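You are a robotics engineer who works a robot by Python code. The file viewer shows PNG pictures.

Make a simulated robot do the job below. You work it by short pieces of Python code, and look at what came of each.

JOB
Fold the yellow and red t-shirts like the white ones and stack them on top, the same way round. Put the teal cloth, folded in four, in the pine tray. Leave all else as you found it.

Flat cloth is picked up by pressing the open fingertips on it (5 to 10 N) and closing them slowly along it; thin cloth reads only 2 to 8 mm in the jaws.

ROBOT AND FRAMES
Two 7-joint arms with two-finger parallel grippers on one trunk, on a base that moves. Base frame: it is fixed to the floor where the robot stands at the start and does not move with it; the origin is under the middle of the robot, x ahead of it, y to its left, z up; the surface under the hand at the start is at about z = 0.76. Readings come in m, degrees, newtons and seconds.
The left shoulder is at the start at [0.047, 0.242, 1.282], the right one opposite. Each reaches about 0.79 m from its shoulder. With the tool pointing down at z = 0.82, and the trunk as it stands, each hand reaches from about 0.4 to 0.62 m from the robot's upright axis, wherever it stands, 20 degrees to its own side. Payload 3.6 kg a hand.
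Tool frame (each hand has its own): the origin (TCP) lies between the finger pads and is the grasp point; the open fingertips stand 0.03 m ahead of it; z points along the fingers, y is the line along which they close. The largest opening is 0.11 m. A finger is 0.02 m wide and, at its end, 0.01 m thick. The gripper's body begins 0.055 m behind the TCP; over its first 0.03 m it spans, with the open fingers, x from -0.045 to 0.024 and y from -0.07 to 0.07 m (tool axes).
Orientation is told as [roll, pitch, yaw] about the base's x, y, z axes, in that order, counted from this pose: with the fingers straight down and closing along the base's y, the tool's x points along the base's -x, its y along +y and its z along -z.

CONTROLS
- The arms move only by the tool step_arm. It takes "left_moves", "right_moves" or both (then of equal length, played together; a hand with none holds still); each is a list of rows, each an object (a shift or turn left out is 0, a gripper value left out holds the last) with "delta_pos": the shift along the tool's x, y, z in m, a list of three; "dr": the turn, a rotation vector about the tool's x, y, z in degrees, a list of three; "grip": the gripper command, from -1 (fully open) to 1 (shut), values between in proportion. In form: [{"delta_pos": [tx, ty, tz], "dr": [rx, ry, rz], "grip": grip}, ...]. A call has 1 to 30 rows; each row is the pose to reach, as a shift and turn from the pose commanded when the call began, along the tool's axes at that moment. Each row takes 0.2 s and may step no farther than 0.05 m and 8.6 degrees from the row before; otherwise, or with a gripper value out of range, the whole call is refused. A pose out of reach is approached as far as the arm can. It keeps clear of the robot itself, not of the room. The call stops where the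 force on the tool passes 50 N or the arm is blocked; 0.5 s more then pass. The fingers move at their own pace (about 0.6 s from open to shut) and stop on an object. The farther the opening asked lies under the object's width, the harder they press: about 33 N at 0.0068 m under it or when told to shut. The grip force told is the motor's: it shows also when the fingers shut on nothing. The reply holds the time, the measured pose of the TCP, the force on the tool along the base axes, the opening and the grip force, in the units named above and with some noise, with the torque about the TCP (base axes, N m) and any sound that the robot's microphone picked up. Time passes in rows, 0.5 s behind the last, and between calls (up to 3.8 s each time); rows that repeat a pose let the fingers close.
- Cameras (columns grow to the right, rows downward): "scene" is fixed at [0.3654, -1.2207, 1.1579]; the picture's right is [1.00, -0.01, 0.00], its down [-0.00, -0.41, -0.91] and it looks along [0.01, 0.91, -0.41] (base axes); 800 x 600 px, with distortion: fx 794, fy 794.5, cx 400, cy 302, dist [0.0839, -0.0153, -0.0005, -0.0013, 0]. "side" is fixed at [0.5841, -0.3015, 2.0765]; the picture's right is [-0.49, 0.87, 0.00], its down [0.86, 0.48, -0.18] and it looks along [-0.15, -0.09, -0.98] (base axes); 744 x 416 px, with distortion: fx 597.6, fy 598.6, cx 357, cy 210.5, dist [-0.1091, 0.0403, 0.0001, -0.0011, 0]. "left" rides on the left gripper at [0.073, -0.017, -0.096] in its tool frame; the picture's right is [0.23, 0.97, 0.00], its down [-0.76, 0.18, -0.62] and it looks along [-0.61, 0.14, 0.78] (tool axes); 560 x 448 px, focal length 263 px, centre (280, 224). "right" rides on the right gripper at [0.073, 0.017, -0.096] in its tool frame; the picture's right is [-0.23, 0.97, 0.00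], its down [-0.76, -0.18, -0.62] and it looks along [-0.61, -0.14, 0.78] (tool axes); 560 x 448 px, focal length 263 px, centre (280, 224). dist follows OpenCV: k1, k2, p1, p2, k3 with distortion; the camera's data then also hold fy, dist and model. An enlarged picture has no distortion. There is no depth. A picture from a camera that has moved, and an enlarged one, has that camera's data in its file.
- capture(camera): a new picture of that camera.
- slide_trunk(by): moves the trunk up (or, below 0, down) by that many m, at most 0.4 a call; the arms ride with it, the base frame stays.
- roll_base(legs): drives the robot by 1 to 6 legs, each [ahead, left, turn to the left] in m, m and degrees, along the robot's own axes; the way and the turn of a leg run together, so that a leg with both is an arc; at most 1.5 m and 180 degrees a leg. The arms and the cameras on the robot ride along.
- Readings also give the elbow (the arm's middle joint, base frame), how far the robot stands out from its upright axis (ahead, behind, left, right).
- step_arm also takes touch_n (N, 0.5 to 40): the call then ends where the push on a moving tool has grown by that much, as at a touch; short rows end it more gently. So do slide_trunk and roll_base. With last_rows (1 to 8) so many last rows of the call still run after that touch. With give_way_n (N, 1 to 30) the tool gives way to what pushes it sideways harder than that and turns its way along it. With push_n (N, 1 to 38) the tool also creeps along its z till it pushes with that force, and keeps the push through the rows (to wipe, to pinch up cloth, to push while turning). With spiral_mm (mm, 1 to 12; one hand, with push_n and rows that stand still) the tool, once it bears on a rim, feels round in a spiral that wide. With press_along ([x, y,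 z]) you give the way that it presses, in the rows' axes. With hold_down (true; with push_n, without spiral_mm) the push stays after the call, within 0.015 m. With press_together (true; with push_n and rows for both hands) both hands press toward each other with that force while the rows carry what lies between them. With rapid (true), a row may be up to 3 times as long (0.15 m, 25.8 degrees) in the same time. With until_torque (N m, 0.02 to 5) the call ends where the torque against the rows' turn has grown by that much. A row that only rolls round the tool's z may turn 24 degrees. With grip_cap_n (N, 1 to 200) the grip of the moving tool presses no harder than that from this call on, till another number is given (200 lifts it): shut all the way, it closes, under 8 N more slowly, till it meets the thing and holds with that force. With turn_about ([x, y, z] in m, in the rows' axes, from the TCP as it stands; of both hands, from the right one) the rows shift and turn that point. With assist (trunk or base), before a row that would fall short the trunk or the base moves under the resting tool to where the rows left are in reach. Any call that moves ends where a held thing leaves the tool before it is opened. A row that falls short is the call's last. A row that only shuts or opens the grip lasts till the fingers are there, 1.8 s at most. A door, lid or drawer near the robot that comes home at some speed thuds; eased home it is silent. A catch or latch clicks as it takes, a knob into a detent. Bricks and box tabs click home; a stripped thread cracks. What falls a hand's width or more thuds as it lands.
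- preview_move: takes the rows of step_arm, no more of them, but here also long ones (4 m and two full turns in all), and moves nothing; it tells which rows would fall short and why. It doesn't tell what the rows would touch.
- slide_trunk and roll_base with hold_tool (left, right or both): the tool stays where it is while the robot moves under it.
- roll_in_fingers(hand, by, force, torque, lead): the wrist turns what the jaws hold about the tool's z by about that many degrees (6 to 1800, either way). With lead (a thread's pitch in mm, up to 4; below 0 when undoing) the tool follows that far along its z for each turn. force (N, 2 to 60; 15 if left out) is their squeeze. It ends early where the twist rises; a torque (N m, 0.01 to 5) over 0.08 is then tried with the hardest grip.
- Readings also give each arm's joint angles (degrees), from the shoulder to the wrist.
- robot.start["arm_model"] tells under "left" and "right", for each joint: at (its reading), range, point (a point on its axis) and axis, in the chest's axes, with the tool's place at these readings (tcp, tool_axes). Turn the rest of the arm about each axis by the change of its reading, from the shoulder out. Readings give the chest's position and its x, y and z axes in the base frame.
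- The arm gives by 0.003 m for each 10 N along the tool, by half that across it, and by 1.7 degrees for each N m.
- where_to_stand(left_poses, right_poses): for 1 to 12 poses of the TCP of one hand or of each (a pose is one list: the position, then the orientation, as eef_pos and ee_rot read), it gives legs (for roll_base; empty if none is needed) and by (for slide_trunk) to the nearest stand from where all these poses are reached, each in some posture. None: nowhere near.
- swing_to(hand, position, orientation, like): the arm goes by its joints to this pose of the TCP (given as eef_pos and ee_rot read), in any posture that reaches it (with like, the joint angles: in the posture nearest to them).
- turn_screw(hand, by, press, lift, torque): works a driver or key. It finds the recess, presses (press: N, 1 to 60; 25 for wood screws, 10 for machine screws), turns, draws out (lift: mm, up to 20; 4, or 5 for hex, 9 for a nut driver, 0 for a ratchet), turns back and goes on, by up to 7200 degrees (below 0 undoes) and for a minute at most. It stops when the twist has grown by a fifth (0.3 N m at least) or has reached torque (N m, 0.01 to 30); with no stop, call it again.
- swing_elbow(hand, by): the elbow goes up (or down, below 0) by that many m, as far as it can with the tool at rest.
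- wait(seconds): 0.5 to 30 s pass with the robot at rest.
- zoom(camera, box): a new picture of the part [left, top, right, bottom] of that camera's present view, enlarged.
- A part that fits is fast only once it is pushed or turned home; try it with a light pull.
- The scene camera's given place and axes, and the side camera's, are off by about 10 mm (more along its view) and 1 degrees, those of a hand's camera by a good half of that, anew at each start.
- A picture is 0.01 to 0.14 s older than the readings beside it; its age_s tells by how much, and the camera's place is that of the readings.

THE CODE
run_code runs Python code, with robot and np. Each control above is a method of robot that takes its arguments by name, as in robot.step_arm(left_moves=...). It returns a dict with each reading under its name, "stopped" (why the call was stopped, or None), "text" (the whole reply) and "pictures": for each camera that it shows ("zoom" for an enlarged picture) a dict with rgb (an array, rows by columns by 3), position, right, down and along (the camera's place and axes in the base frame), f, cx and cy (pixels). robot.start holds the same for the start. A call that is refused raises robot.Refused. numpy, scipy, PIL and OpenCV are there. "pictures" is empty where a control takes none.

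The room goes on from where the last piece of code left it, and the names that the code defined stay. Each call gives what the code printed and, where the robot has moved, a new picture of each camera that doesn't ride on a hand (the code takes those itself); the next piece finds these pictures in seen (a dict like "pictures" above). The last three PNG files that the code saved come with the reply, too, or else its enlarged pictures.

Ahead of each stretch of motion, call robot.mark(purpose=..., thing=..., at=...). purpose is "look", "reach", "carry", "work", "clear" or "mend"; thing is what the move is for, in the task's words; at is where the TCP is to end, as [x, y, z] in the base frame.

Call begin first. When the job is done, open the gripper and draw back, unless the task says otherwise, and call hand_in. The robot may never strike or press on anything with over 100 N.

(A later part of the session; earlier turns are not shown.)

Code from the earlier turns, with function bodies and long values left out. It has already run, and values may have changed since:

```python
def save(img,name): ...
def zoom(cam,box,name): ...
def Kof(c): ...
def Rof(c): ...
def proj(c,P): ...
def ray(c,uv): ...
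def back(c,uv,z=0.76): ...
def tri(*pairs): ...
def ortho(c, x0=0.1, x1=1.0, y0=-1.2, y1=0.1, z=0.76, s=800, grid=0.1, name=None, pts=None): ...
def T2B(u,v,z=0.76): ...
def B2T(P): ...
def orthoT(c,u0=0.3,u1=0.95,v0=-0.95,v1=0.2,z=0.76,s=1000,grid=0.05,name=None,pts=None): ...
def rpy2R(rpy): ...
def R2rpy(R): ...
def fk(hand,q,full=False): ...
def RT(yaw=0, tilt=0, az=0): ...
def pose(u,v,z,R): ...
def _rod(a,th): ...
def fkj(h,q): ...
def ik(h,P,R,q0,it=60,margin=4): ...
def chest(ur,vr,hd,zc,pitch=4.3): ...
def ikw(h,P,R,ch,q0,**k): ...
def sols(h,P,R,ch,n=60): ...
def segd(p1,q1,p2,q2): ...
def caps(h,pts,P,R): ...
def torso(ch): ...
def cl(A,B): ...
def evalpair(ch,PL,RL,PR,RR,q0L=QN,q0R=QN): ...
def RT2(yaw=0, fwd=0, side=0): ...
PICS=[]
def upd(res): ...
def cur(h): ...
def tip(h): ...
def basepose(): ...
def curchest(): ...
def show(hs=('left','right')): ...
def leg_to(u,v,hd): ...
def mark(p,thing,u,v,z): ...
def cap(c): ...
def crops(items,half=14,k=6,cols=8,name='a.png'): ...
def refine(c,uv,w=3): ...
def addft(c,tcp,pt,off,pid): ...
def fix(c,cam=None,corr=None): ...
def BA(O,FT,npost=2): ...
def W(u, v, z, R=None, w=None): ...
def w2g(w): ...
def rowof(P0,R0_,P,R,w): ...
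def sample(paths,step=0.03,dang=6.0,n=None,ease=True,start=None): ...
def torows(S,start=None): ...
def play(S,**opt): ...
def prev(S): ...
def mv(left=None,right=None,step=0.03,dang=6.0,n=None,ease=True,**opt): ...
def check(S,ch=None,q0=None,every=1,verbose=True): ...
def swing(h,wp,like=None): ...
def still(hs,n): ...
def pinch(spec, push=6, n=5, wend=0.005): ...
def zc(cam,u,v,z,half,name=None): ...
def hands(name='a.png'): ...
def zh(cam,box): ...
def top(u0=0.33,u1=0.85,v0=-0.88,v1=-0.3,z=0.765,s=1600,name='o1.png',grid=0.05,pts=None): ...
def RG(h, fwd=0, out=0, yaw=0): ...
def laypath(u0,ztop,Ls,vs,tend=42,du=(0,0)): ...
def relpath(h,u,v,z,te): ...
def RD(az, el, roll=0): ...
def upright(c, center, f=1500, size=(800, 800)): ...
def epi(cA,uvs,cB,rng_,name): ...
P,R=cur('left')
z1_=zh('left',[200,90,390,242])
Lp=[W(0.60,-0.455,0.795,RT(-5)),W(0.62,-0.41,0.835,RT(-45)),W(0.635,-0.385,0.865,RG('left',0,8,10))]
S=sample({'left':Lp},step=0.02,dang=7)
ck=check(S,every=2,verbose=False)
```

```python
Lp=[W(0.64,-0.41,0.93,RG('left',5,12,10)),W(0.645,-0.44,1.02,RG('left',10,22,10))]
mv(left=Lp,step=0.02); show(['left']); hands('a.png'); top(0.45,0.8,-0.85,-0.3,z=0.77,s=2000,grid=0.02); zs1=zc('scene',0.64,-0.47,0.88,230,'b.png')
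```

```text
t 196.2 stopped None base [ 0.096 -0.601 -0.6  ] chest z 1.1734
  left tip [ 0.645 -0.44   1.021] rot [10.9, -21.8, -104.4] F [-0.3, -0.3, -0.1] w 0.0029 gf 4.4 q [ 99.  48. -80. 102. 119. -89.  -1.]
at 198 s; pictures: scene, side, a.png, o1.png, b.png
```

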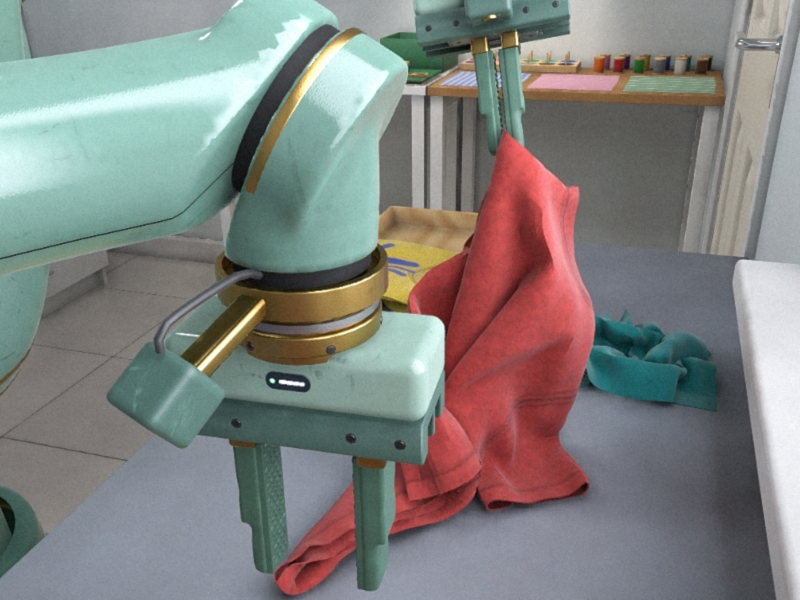

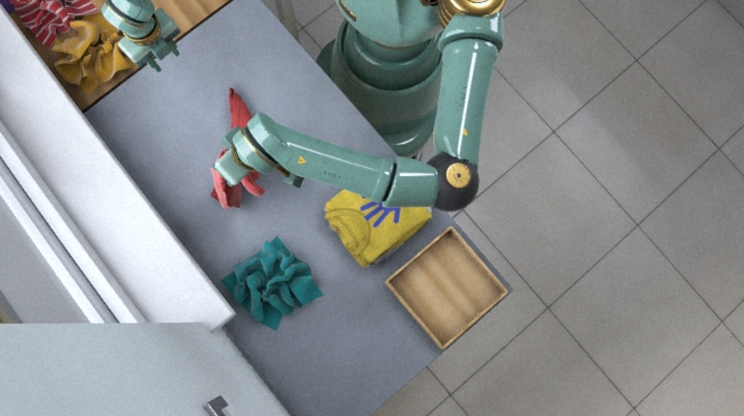

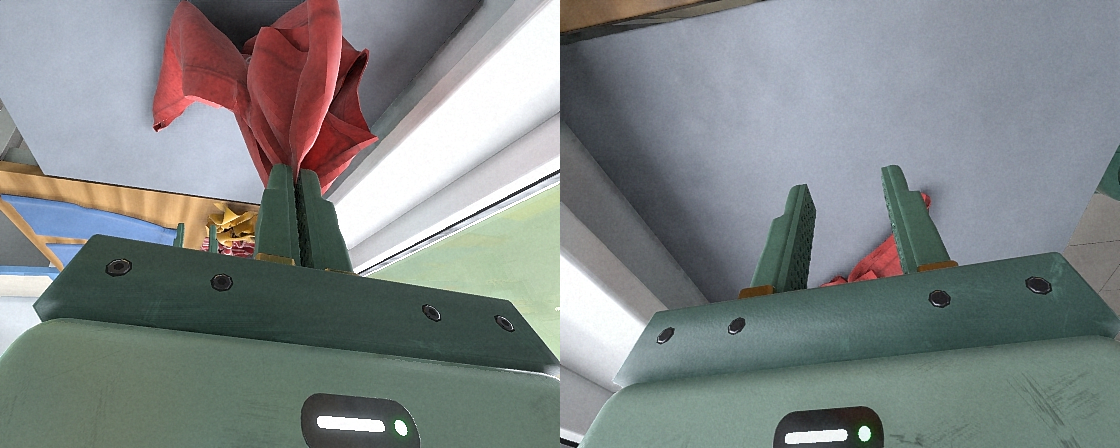

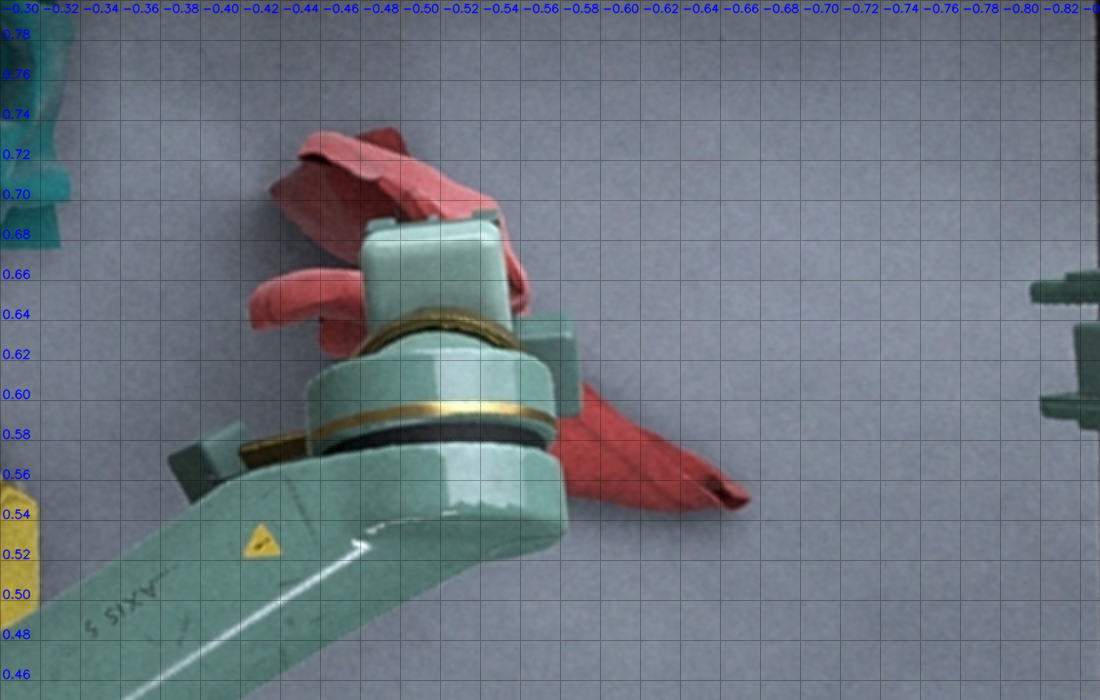

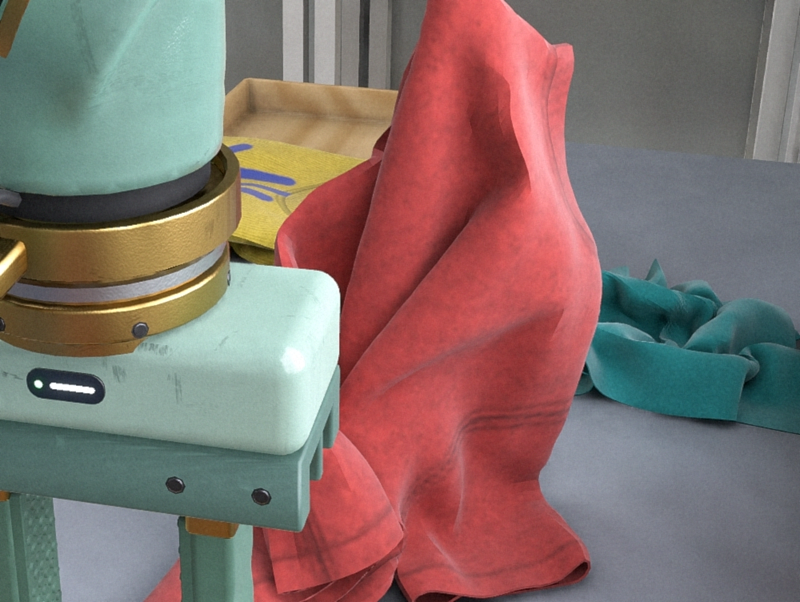

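```python
Lp=[W(0.635,-0.36,0.985,RG('left',6,24,10)),W(0.625,-0.265,0.905,RG('left',3,25,5))]
Rp=[W(0.64,-0.71,0.89,RG('right',0,4,0),0.036),W(0.65,-0.63,0.885,RG('right',0,8,-10))]
S=sample({'left':Lp,'right':Rp},step=0.02,dang=7)
ck=check(S,every=2,verbose=False); t=prev(S); print(len(S['left']),ck,t)
if t.startswith('every row'):
    play(S); show(); hands('a.png'); top(0.45,0.8,-0.75,-0.2,z=0.77,s=2000,grid=0.02); zs1=zc('scene',0.66,-0.45,0.82,170,'b.png')
```

```text
14 {'e': 0.0, 'arm': 0.262, 'tor': 0.192, 'sill': 0.153} every row is in reach
t 201.1 stopped None base [ 0.096 -0.601 -0.6  ] chest z 1.1735
  left tip [ 0.624 -0.265  0.905] rot [3.8, -24.9, -106.6] F [-0.1, -0.1, -0.2] w 0.0029 gf 3.7 q [ 80.  65. -76.  88. 129. -86. -42.]
  right tip [ 0.649 -0.63   0.885] rot [0.0, -8.0, 59.8] F [0.1, 0.0, 0.3] w 0.0365 gf 0.1 q [  84.   14.  -79.   75.  109. -104.   12.]
at 202 s; pictures: scene, side, a.png, o1.png, b.png
```

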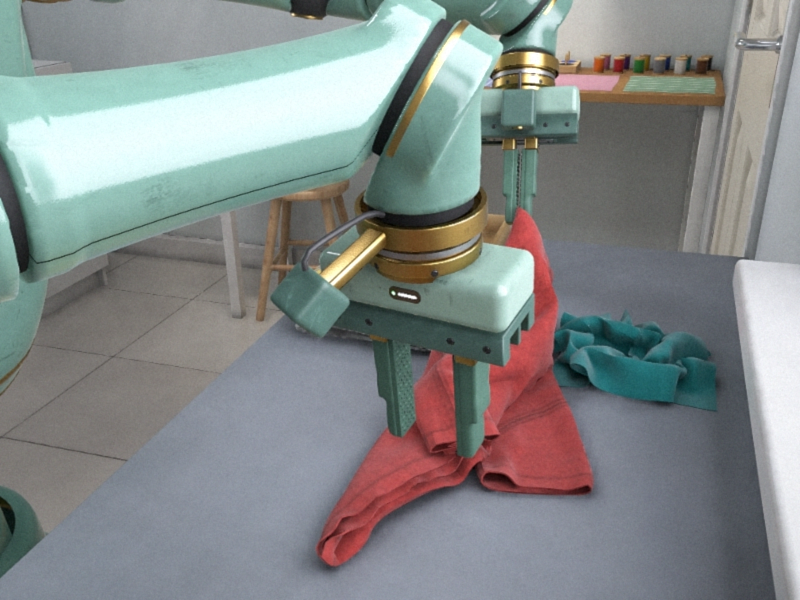

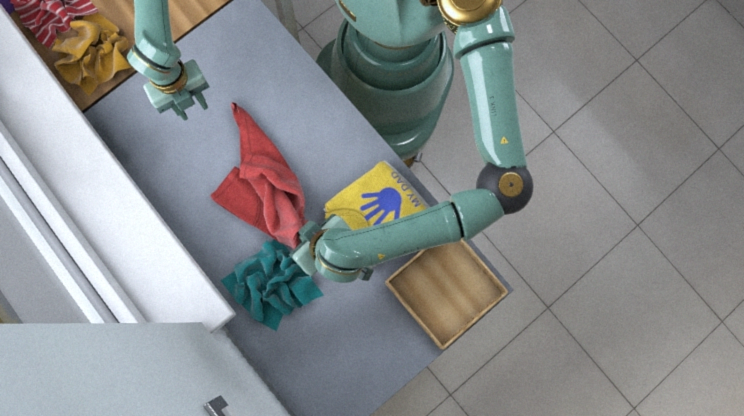

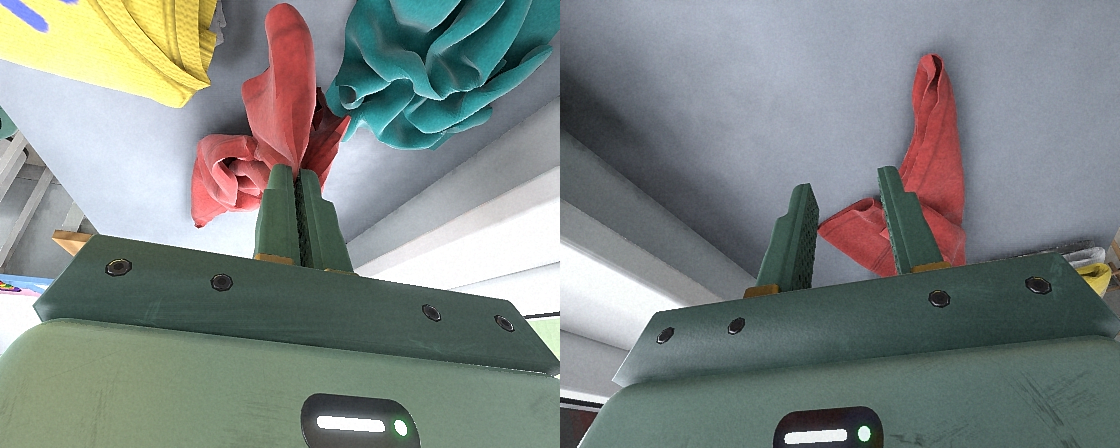

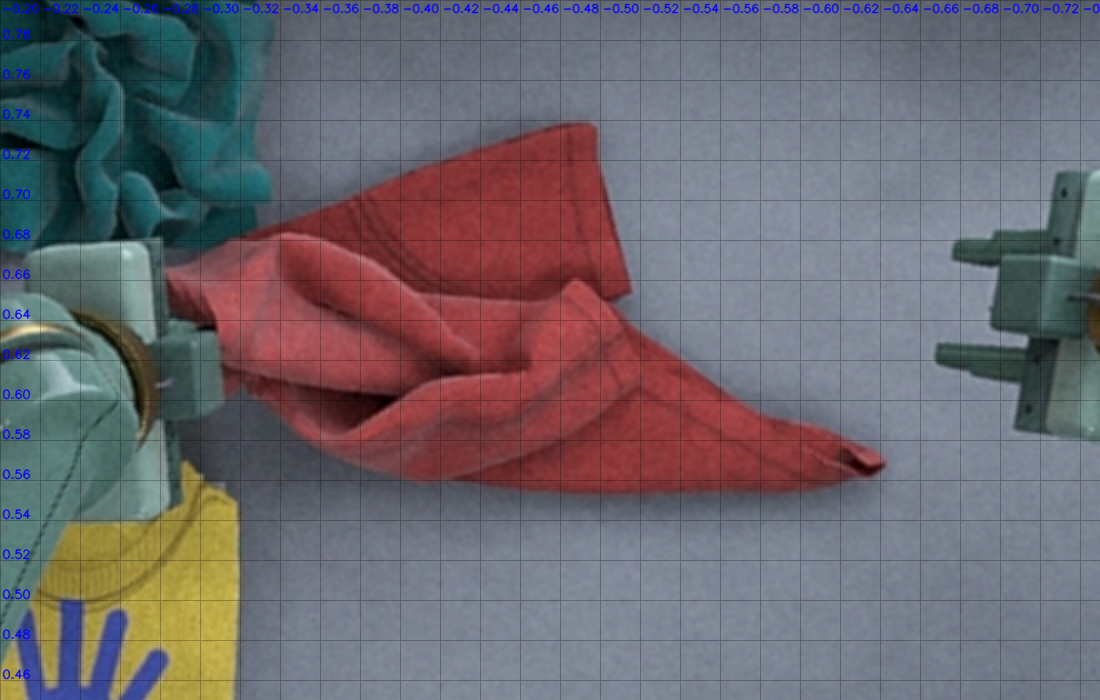

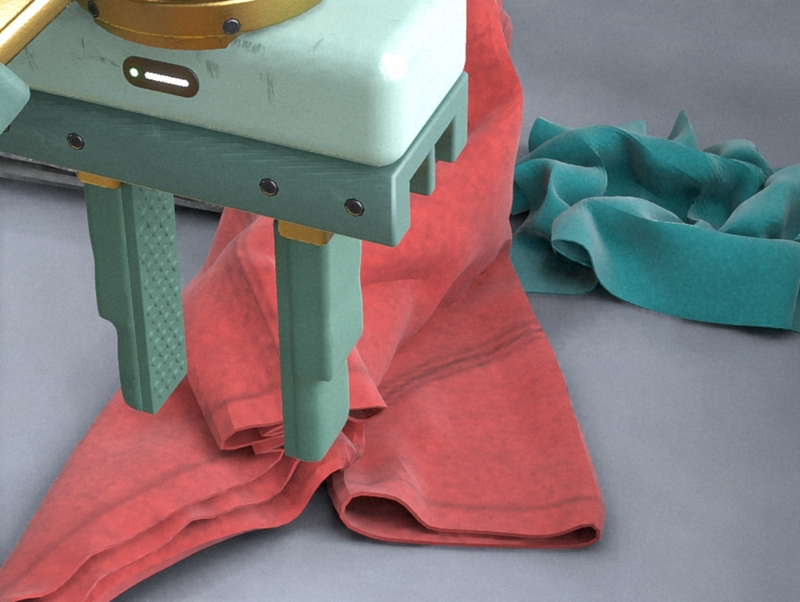

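```python
mark('reach','red t-shirt',0.687,-0.40,0.795)
upd(robot.roll_base(legs=[leg_to(0.12,-0.38,0)],hold_tool='both')); show()
Rg=RG('right',0,9,19)
Rp=[W(0.675,-0.48,0.865,RG('right',0,9,10)),W(0.686,-0.408,0.815,Rg),W(0.686,-0.402,0.775,Rg)]
S=sample({'right':Rp},step=0.025,dang=7)
ck=check(S,every=2,verbose=False); t=prev(S); print(len(S['right']),ck,t)
if t.startswith('every row'):
    play(S); show(['right']); z1_=zh('right',[170,70,390,246]); save(z1_['rgb'],'a.png'); orthoT(fix(z1_),0.63,0.75,-0.47,-0.35,z=0.765,s=6000,grid=0.01,name='o1.png')
```

```text
t 206.9 stopped None base [ 0.119 -0.381  0.2  ] chest z 1.1735
  left tip [ 0.624 -0.267  0.904] rot [3.3, -24.9, -106.6] F [-0.5, -0.1, 0.0] w 0.0029 gf 4.8 q [ 85.  44. -84. 104. 110. -77.  -7.]
  right tip [ 0.65  -0.632  0.885] rot [-0.1, -8.0, 60.0] F [0.0, -0.1, 0.6] w 0.0365 gf 0.1 q [  79.   48.  -73.   94.  114. -104.   -5.]
15 {'e': 0.0, 'arm': 0.109, 'tor': 0.168, 'sill': 0.071} every row is in reach
t 210.5 stopped None base [ 0.119 -0.381  0.2  ] chest z 1.1736
  right tip [ 0.686 -0.402  0.774] rot [0.1, -8.9, 88.6] F [0.1, -0.2, 0.6] w 0.0365 gf 0.1 q [ 73.   5. -75.  53.  99. -95. -35.]
at 211 s; pictures: scene, side, a.png, o1.png
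```

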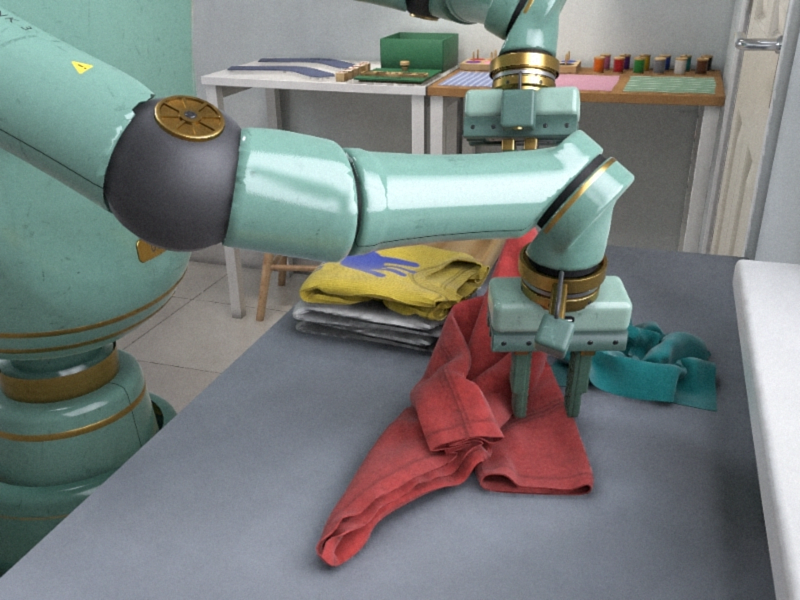

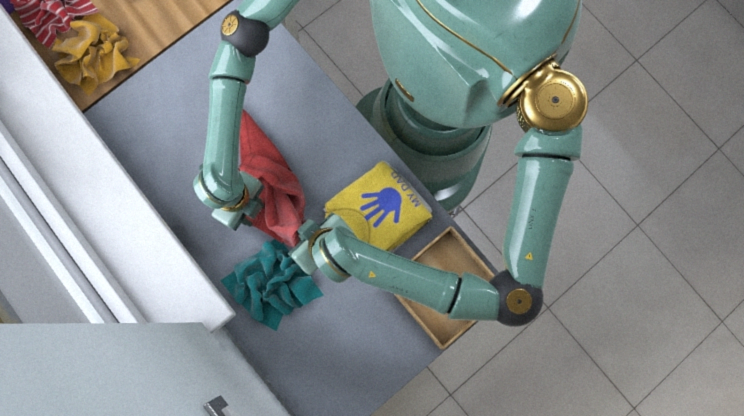

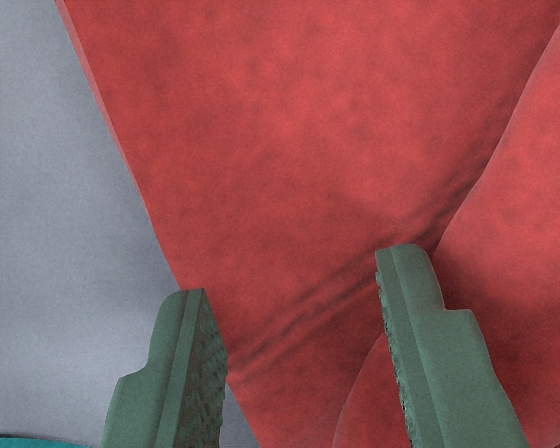

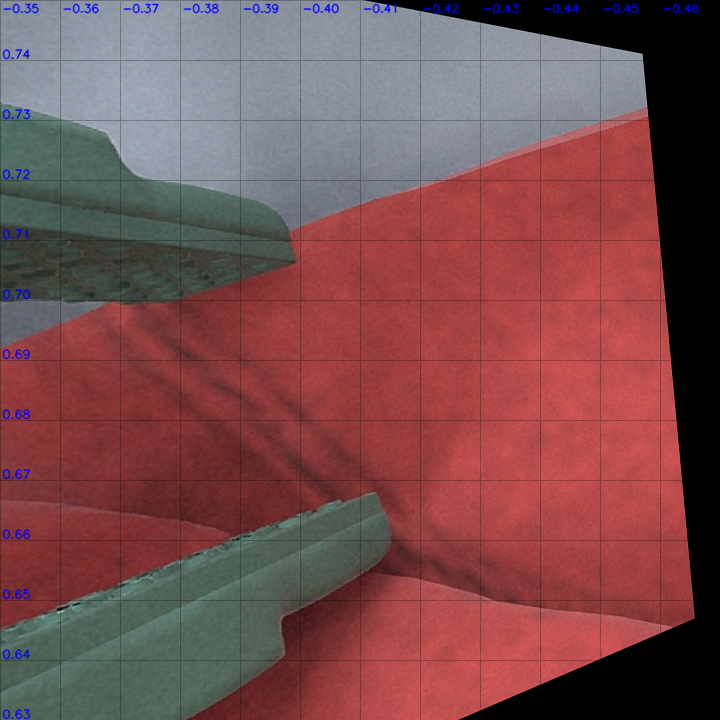

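```python
upd(robot.step_arm(right_moves=[{'delta_pos':[0,0,z]} for z in (0.002,0.004,0.004,0.004,0.004,0.004)],push_n=7)); show(['right'])
pinch({'right':None},push=7); show(); z1_=zh('right',[200,100,360,228]); save(z1_['rgb'],'a.png')
```

```text
t 212.4 stopped None base [ 0.119 -0.381  0.2  ] chest z 1.1736
  right tip [ 0.686 -0.401  0.766] rot [0.0, -8.8, 88.6] F [0.8, -1.5, 6.9] w 0.0365 gf 0.1 q [ 72.   4. -75.  51.  98. -94. -36.]
t 219.2 stopped None base [ 0.119 -0.381  0.2  ] chest z 1.1736
  left tip [ 0.623 -0.267  0.905] rot [3.4, -24.9, -106.7] F [-0.3, -0.2, 0.2] w 0.0029 gf 4.0 q [ 85.  44. -84. 104. 110. -77.  -7.]
  right tip [ 0.686 -0.4    0.766] rot [0.2, -8.8, 88.8] F [-1.3, -0.1, 6.8] w 0.0039 gf 7.9 q [ 72.   4. -75.  50.  98. -94. -37.]
at 219 s; pictures: scene, side, a.png
```

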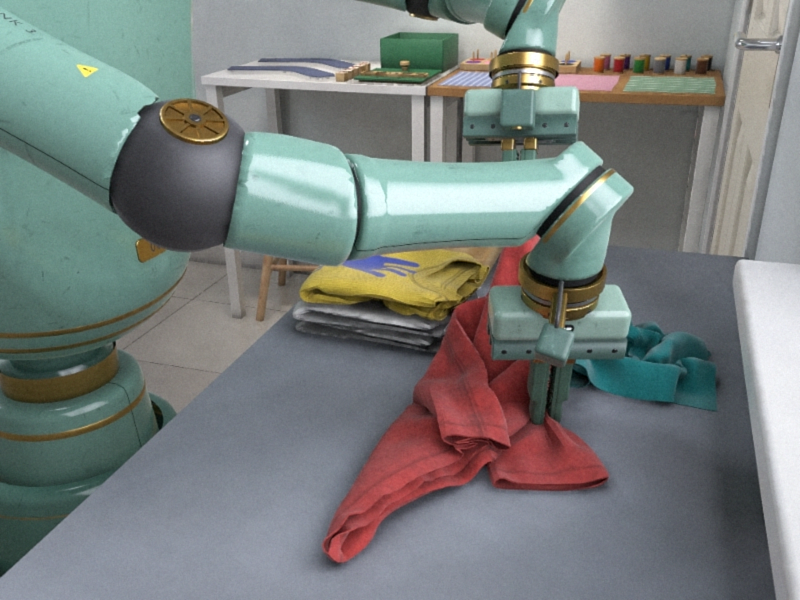

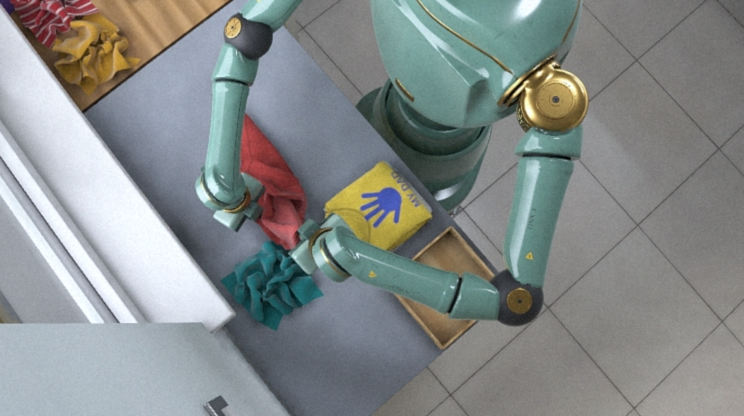

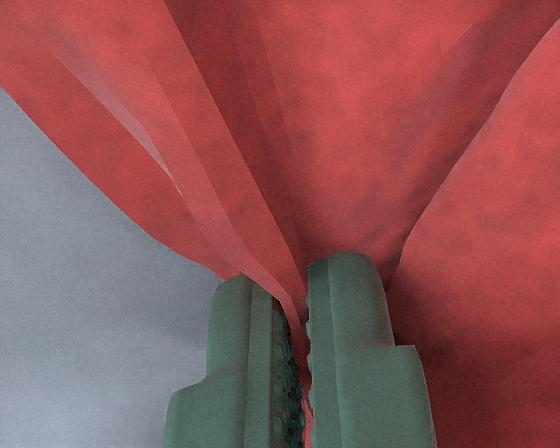

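```python
Rp=[W(0.665,-0.49,0.865,RG('right',0,12,10)),W(0.62,-0.60,1.01,RG('right',5,20,0)),W(0.58,-0.668,1.18,RG('right',12,28,0))]
Lp=[W(0.63,-0.295,0.93,RG('left',3,25,3)),W(0.612,-0.37,1.03,RG('left',6,26,0)),W(0.58,-0.42,1.18,RG('left',12,28,0))]
S=sample({'left':Lp,'right':Rp},step=0.025,dang=7)
ck=check(S,every=2,verbose=False); t=prev(S); print(len(S['left']),ck,t)
if t.startswith('every row'):
    mark('carry','red t-shirt',0.58,-0.545,1.21)
    play(S); show(); hands('a.png'); zs2=zc('side',0.58,-0.545,1.0,150,'c.png')
```

```text
26 {'e': 0.0, 'arm': 0.109, 'tor': 0.147, 'sill': 0.07} every row is in reach
t 224.8 stopped None base [ 0.119 -0.381  0.2  ] chest z 1.1735
  left tip [ 0.581 -0.42   1.179] rot [13.3, -27.3, -116.5] F [0.1, -0.4, -0.2] w 0.0029 gf 3.8 q [119.  22. -77.  99. 133. -92.  16.]
  right tip [ 0.577 -0.669  1.176] rot [-13.6, -27.4, 76.1] F [0.2, 0.2, 0.0] w 0.0038 gf 8.4 q [ 103.   67.  -57.  103.  156. -120.   -6.]
at 226 s; pictures: scene, side, a.png, c.png
```

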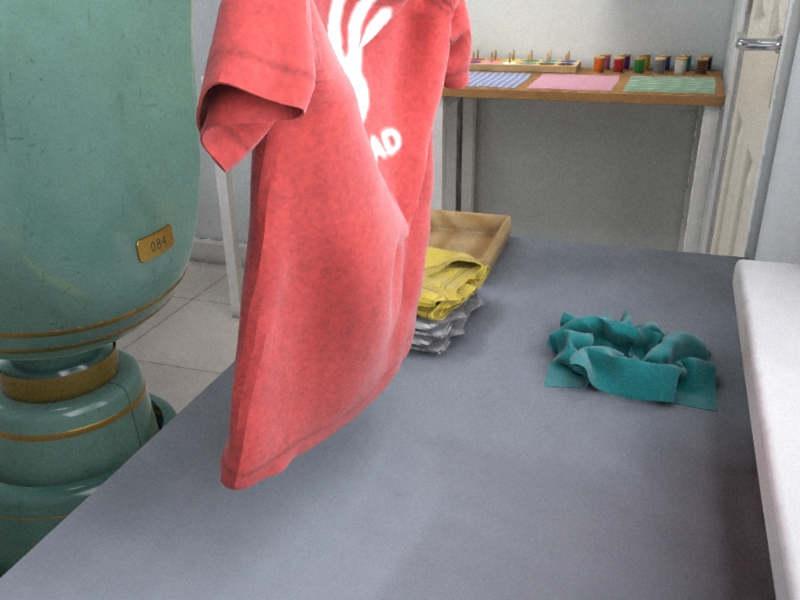

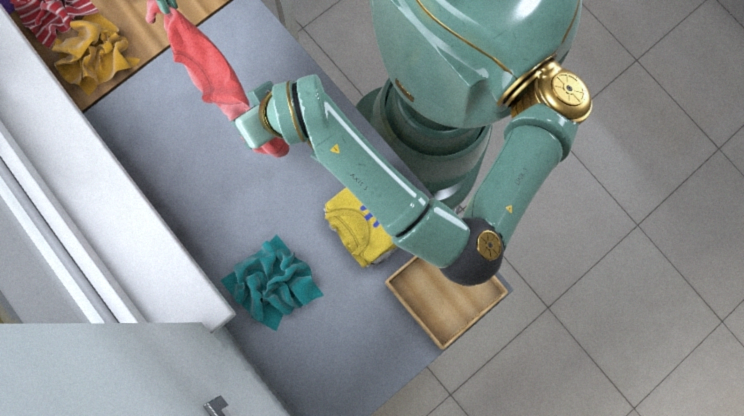

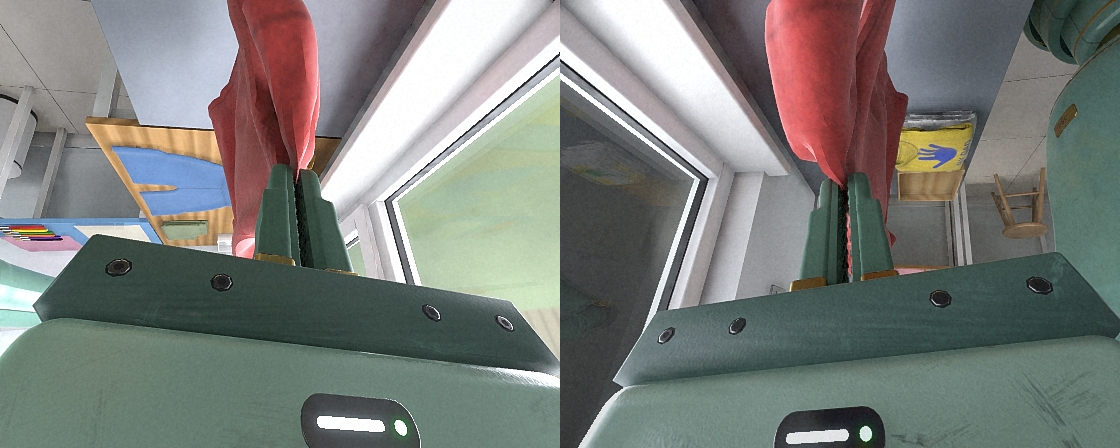

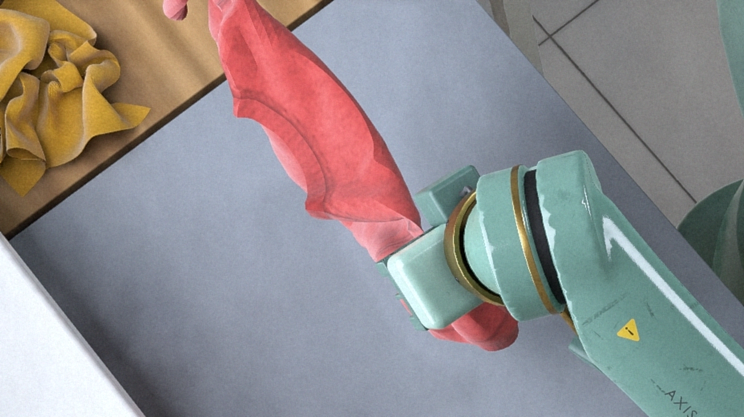

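```python
mark('carry','red t-shirt',0.735,-0.60,0.80)
upd(robot.roll_base(legs=[leg_to(-0.12,-0.50,0)])); show()
Lp=[W(0.33,-0.495,1.165,RG('left',8,26)),W(0.315,-0.468,1.06,RG('left',5,22))]
Rp=[W(0.33,-0.755,1.165,RG('right',8,26)),W(0.315,-0.732,1.06,RG('right',5,22))]
S=sample({'left':Lp,'right':Rp},step=0.02,dang=7)
ck=check(S,every=2,verbose=True); t=prev(S); print(len(S['left']),ck,t)
```

```text
t 228.1 stopped None base [-0.123 -0.504  0.1  ] chest z 1.1733
  left tip [ 0.34  -0.544  1.179] rot [13.3, -27.3, -116.8] F [0.0, -0.6, -0.3] w 0.0029 gf 4.2 q [119.  22. -77.  98. 133. -92.  16.]
  right tip [ 0.336 -0.793  1.175] rot [-13.6, -27.4, 75.7] F [0.0, 0.3, 0.1] w 0.0038 gf 7.7 q [ 103.   67.  -57.  103.  156. -120.   -6.]
0 eL 0.000 eR 0.000 arm 0.229 tor 0.147 sill 0.575 [119.  22. -77.  99. 133. -93.  16.] [ 103.   67.  -57.  103.  156. -120.   -6.]
2 eL 0.000 eR 0.000 arm 0.237 tor 0.143 sill 0.576 [118.  27. -77. 102. 137. -95.  16.] [ 104.   63.  -59.  105.  156. -120.   -1.]
4 eL 0.000 eR 0.000 arm 0.240 tor 0.137 sill 0.573 [117.  31. -78. 105. 138. -95.  16.] [ 104.   62.  -61.  107.  155. -119.    2.]
6 eL 0.000 eR 0.000 arm 0.241 tor 0.128 sill 0.563 [114.  33. -79. 109. 135. -94.  17.] [ 100.   62.  -61.  111.  151. -116.    2.]
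8 eL 0.000 eR 0.000 arm 0.242 tor 0.122 sill 0.545 [110.  34. -81. 113. 130. -92.  17.] [  94.   63.  -61.  116.  144. -111.    1.]
10 eL 0.000 eR 0.000 arm 0.241 tor 0.121 sill 0.534 [108.  35. -82. 114. 127. -91.  17.] [  91.   64.  -62.  118.  140. -109.   -1.]
10 eL 0.000 eR 0.000 arm 0.241 tor 0.121 sill 0.534 [108.  35. -82. 114. 127. -91.  17.] [  91.   64.  -62.  118.  140. -109.   -1.]
11 {'e': 0.0, 'arm': 0.229, 'tor': 0.121, 'sill': 0.534} every row is in reach
at 229 s; pictures: scene, side
```

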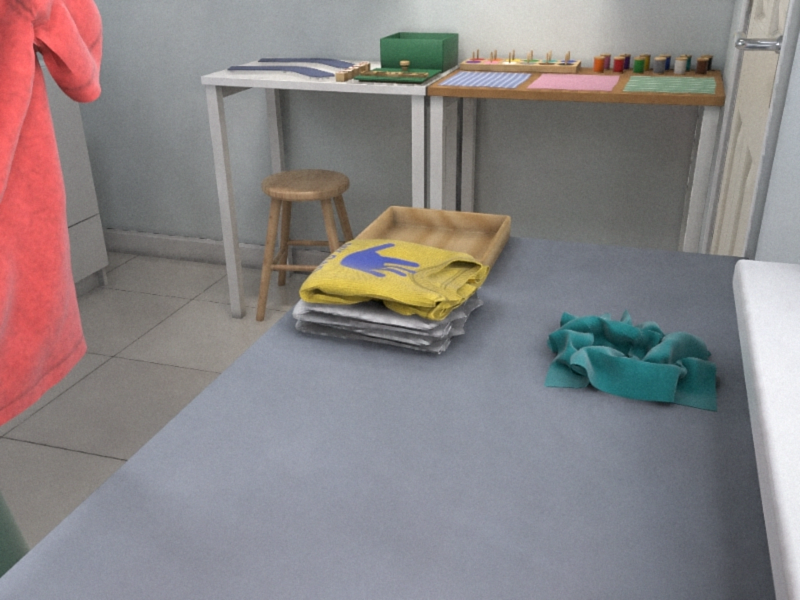

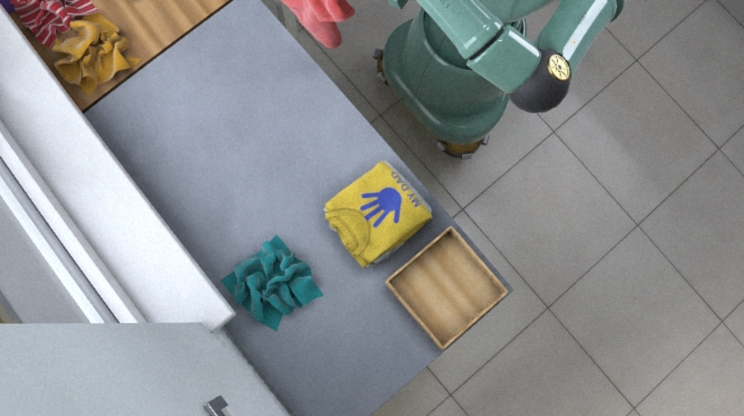

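```python
pl=[(0.305,1.15,8,26,0.6),(0.295,1.04,5,22,1),(0.33,0.96,5,18,1),(0.41,0.89,10,14,1),(0.49,0.865,16,12,1)]
Lp=[W(u,-0.544+0.076*k,z,RG('left',f,o)) for u,z,f,o,k in pl]
Rp=[W(u,-0.793+0.061*k,z,RG('right',f,o)) for u,z,f,o,k in pl]
S=sample({'left':Lp,'right':Rp},step=0.022,dang=7)
ck=check(S,every=2,verbose=False); t=prev(S); print(len(S['left']),ck,t)
if t.startswith('every row'):
    play(S); show(); hands('a.png'); top(0.25,0.7,-0.9,-0.3,z=0.77,s=1800); zs1=zc('scene',0.45,-0.6,0.82,300,'b.png')
```

```text
26 {'e': 0.0, 'arm': 0.218, 'tor': 0.1, 'sill': 0.316} every row is in reach
t 237.4 stopped None base [-0.123 -0.503  0.1  ] chest z 1.1734
  left tip [ 0.49  -0.468  0.866] rot [16.2, -11.5, -113.4] F [0.1, -0.4, -0.1] w 0.0029 gf 3.8 q [ 86.  18. -88.  76.  94. -78. -10.]
  right tip [ 0.49  -0.732  0.865] rot [-16.2, -11.5, 73.2] F [0.1, 0.4, 0.0] w 0.0038 gf 8.3 q [ 72.  41. -65.  84.  95. -88. -29.]
at 238 s; pictures: scene, side, a.png, o1.png, b.png
```

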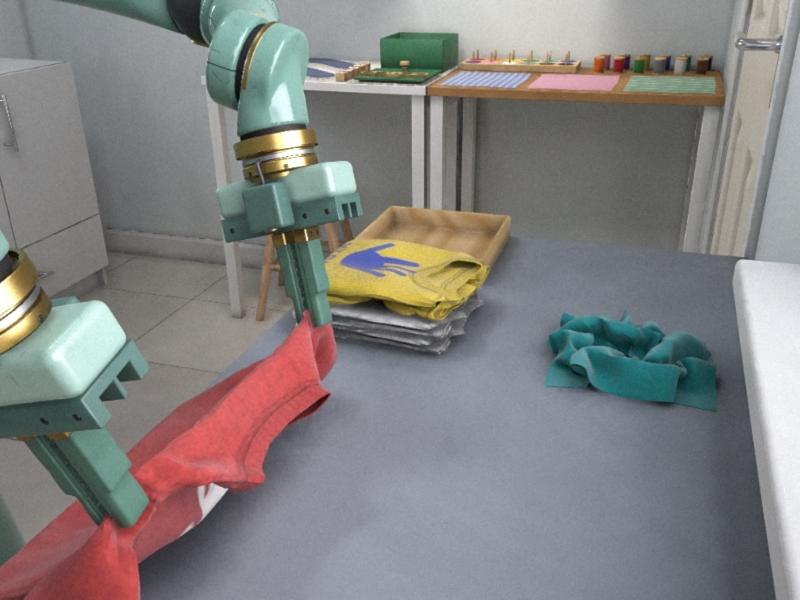

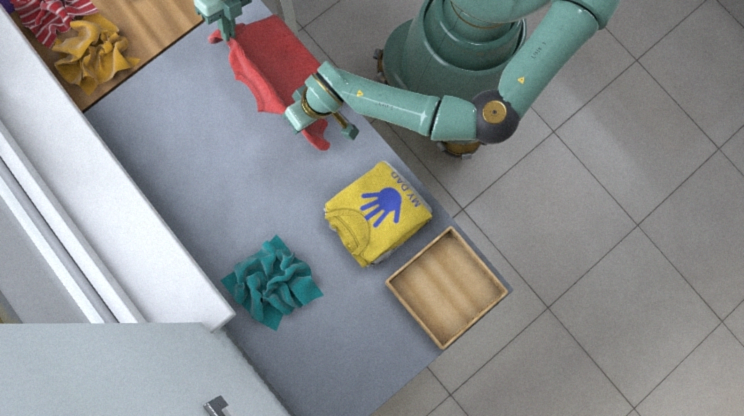

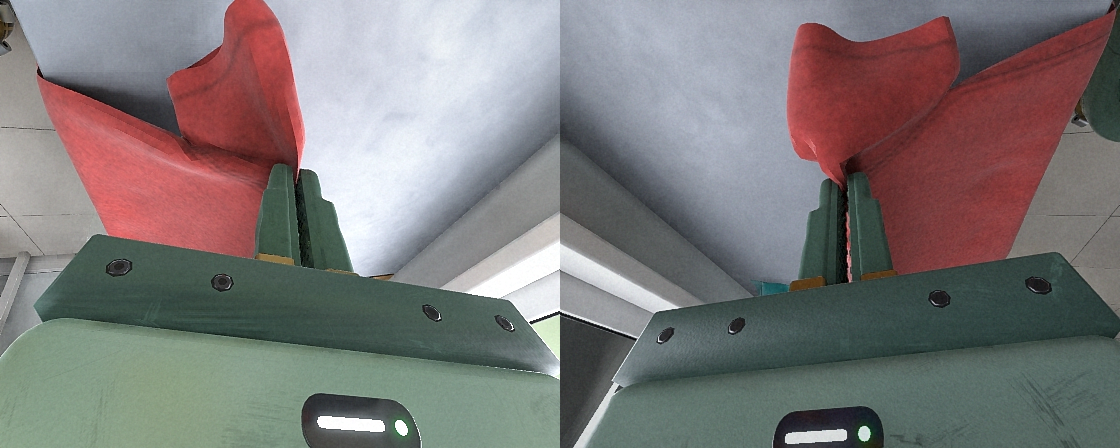

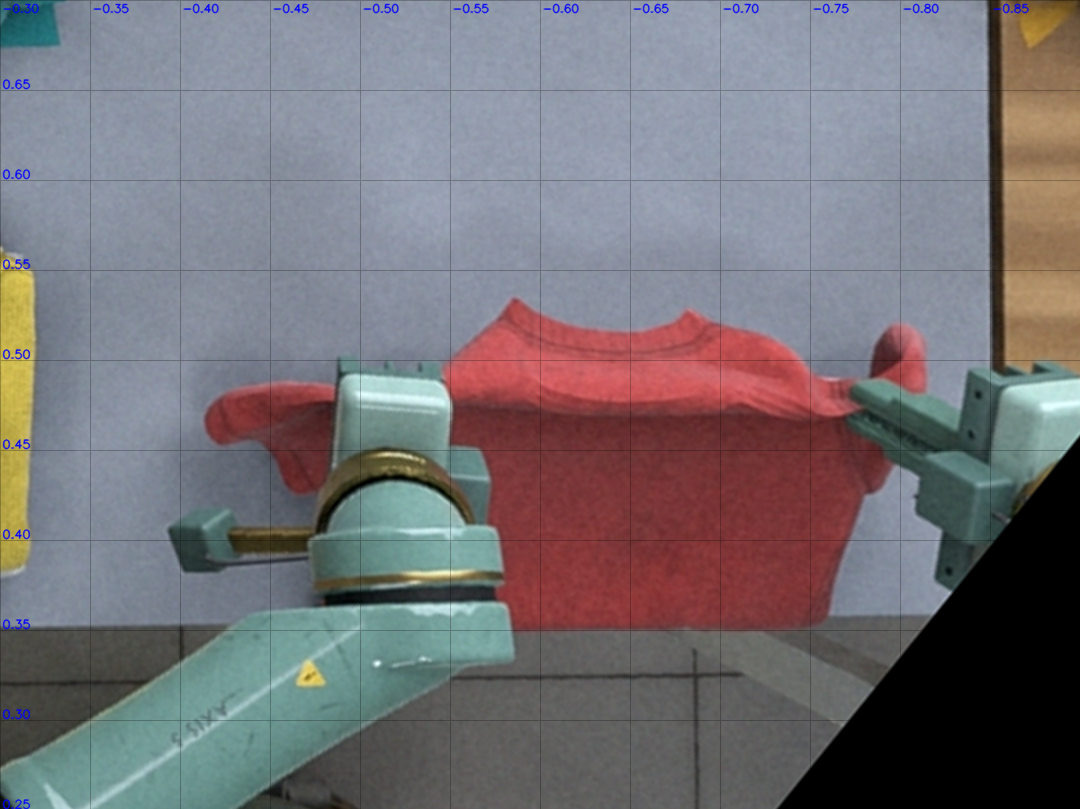

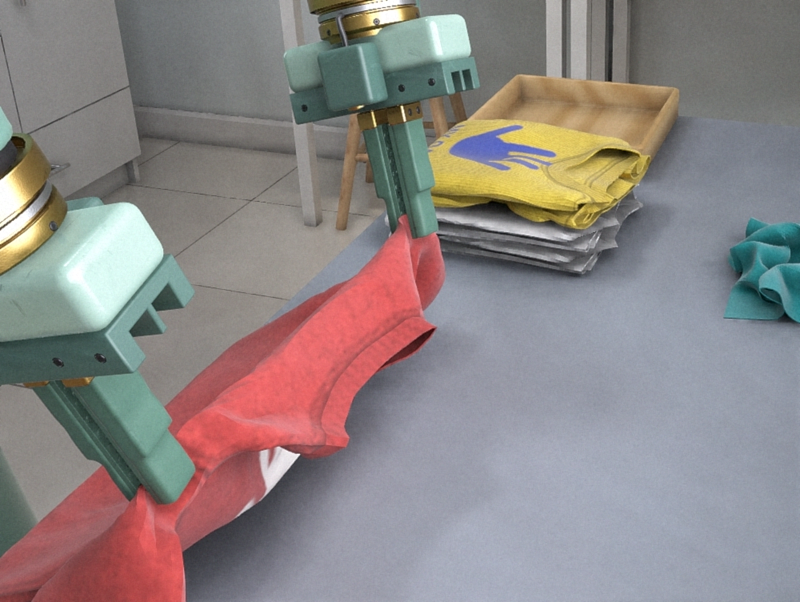

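```python
upd(robot.roll_base(legs=[leg_to(0.115,-0.60,0)],hold_tool='both')); show()
pl=[(0.58,0.845,14,12),(0.67,0.835,14,12),(0.715,0.832,16,12)]
Lp=[W(u,-0.468,z,RG('left',f,o)) for u,z,f,o in pl]
Rp=[W(u,-0.733,z,RG('right',f,o)) for u,z,f,o in pl]
S=sample({'left':Lp,'right':Rp},step=0.02,dang=7)
ck=check(S,every=2,verbose=False); t=prev(S); print(len(S['left']),ck,t)
if t.startswith('every row'):
    play(S); show(); hands('a.png'); top(0.3,0.85,-0.9,-0.3,z=0.765,s=1600); zs1=zc('scene',0.6,-0.6,0.8,330,'b.png')
```

```text
t 243.5 stopped None base [ 0.114 -0.602 -0.1  ] chest z 1.1726
  left tip [ 0.487 -0.467  0.865] rot [16.5, -11.5, -113.4] F [-0.2, -0.6, -0.5] w 0.0029 gf 4.1 q [ 84.  51. -98. 140.  78. -87.  28.]
  right tip [ 0.487 -0.731  0.866] rot [-16.6, -11.4, 73.2] F [0.1, 0.4, 0.0] w 0.0038 gf 7.8 q [  64.   49.  -76.  139.   82. -102.   25.]
15 {'e': 0.0, 'arm': 0.218, 'tor': 0.09, 'sill': 0.098} every row is in reach
t 247.6 stopped None base [ 0.114 -0.602 -0.1  ] chest z 1.1726
  left tip [ 0.714 -0.468  0.832] rot [16.3, -11.8, -113.7] F [-0.1, -0.3, 0.1] w 0.0029 gf 3.7 q [ 83.  32. -89.  83.  92. -72. -18.]
  right tip [ 0.715 -0.733  0.832] rot [-16.3, -11.7, 73.1] F [-0.1, 0.2, 0.3] w 0.0038 gf 7.9 q [ 70.  30. -69.  83.  86. -86. -18.]
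at 248 s; pictures: scene, side, a.png, o1.png, b.png
```

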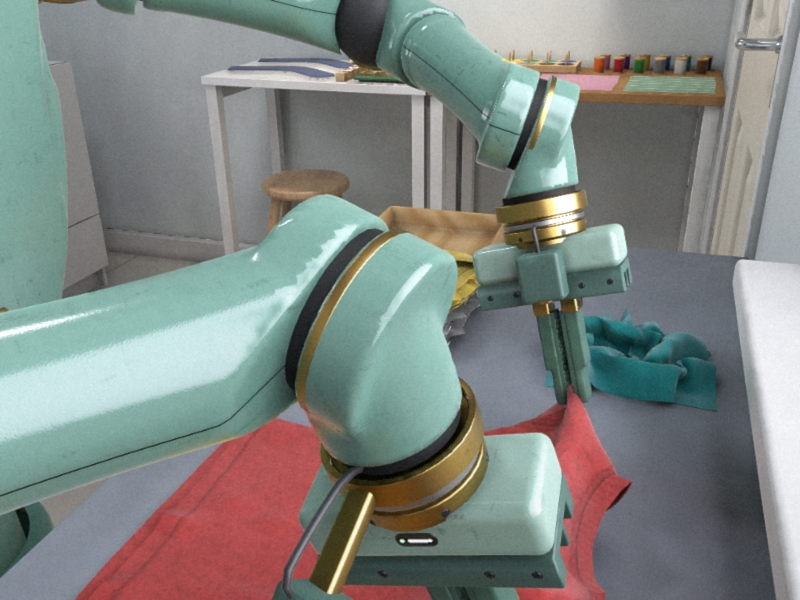

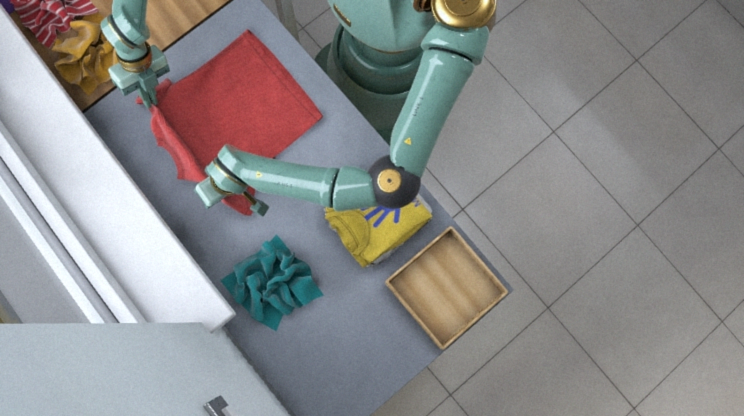

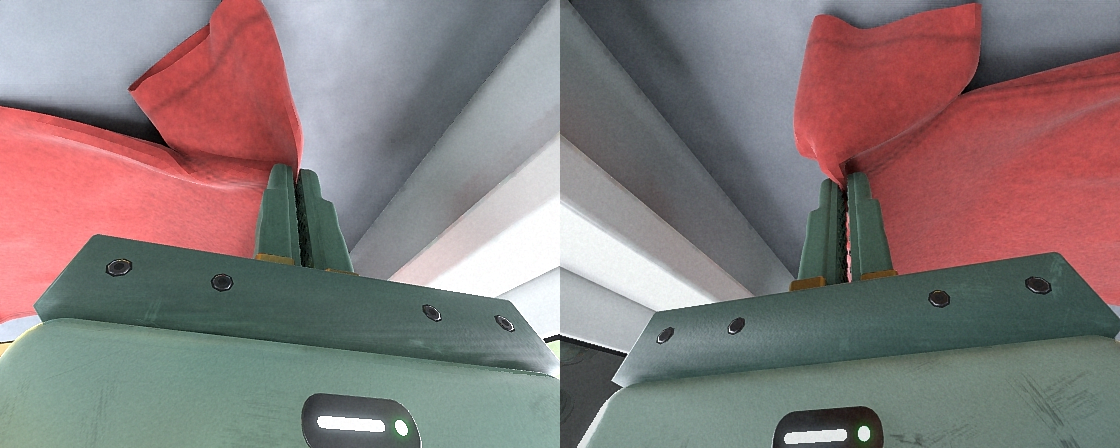

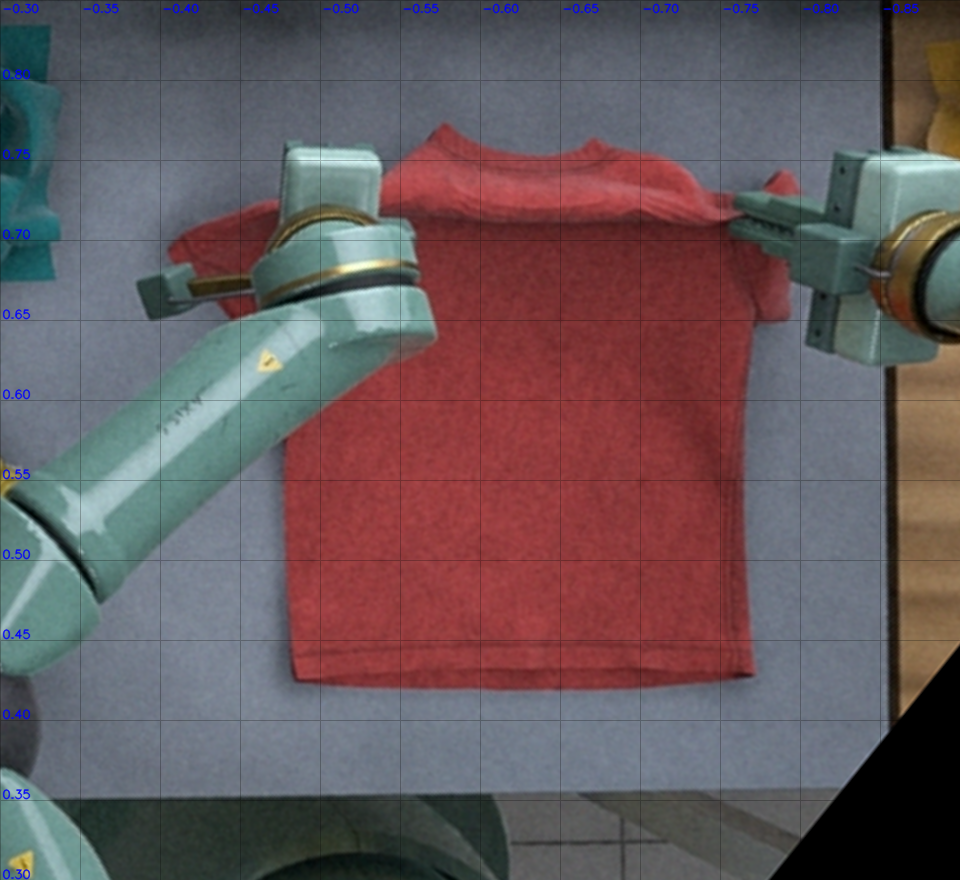

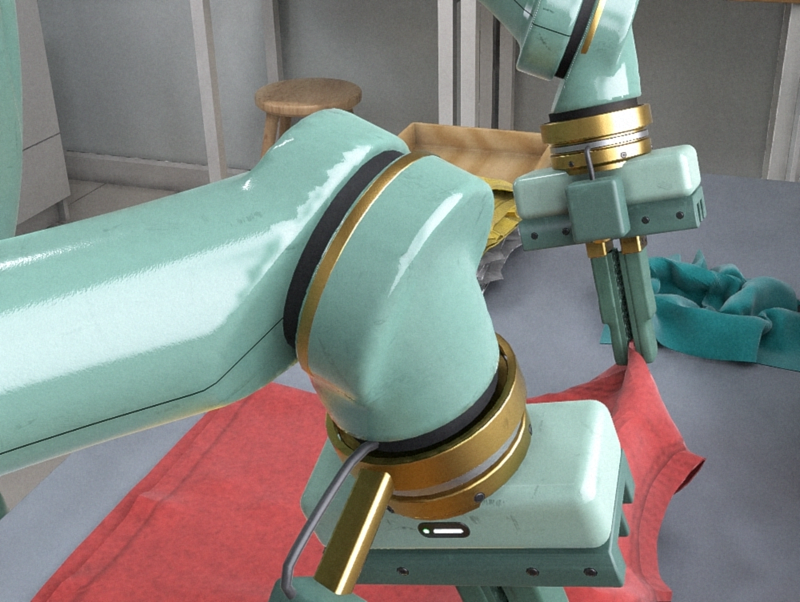

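```python
Lc,Rc=fix(PICS[-2]),fix(PICS[-1])
for z in (0.765,0.78): print(z,B2T(back(Rc,[(255,15),(420,5)],z)),B2T(back(Lc,[(130,88),(240,0)],z)))
a=orthoT(Lc,0.58,0.78,-0.56,-0.36,z=0.765,s=2800,grid=0.02); b=orthoT(Rc,0.58,0.78,-0.84,-0.64,z=0.765,s=2800,grid=0.02)
save(np.hstack([a[:559],b[:559]]),'a.png'); zc('side',0.71,-0.75,0.79,62,'c.png');
```

```text
0.765 [[ 0.732 -0.8    0.765]
 [ 0.65  -0.79   0.765]] [[ 0.631 -0.459  0.765]
 [ 0.69  -0.408  0.765]]
0.78 [[ 0.726 -0.803  0.78 ]
 [ 0.652 -0.794  0.78 ]] [[ 0.634 -0.451  0.78 ]
 [ 0.687 -0.405  0.78 ]]
at 248 s; pictures: a.png, c.png
```

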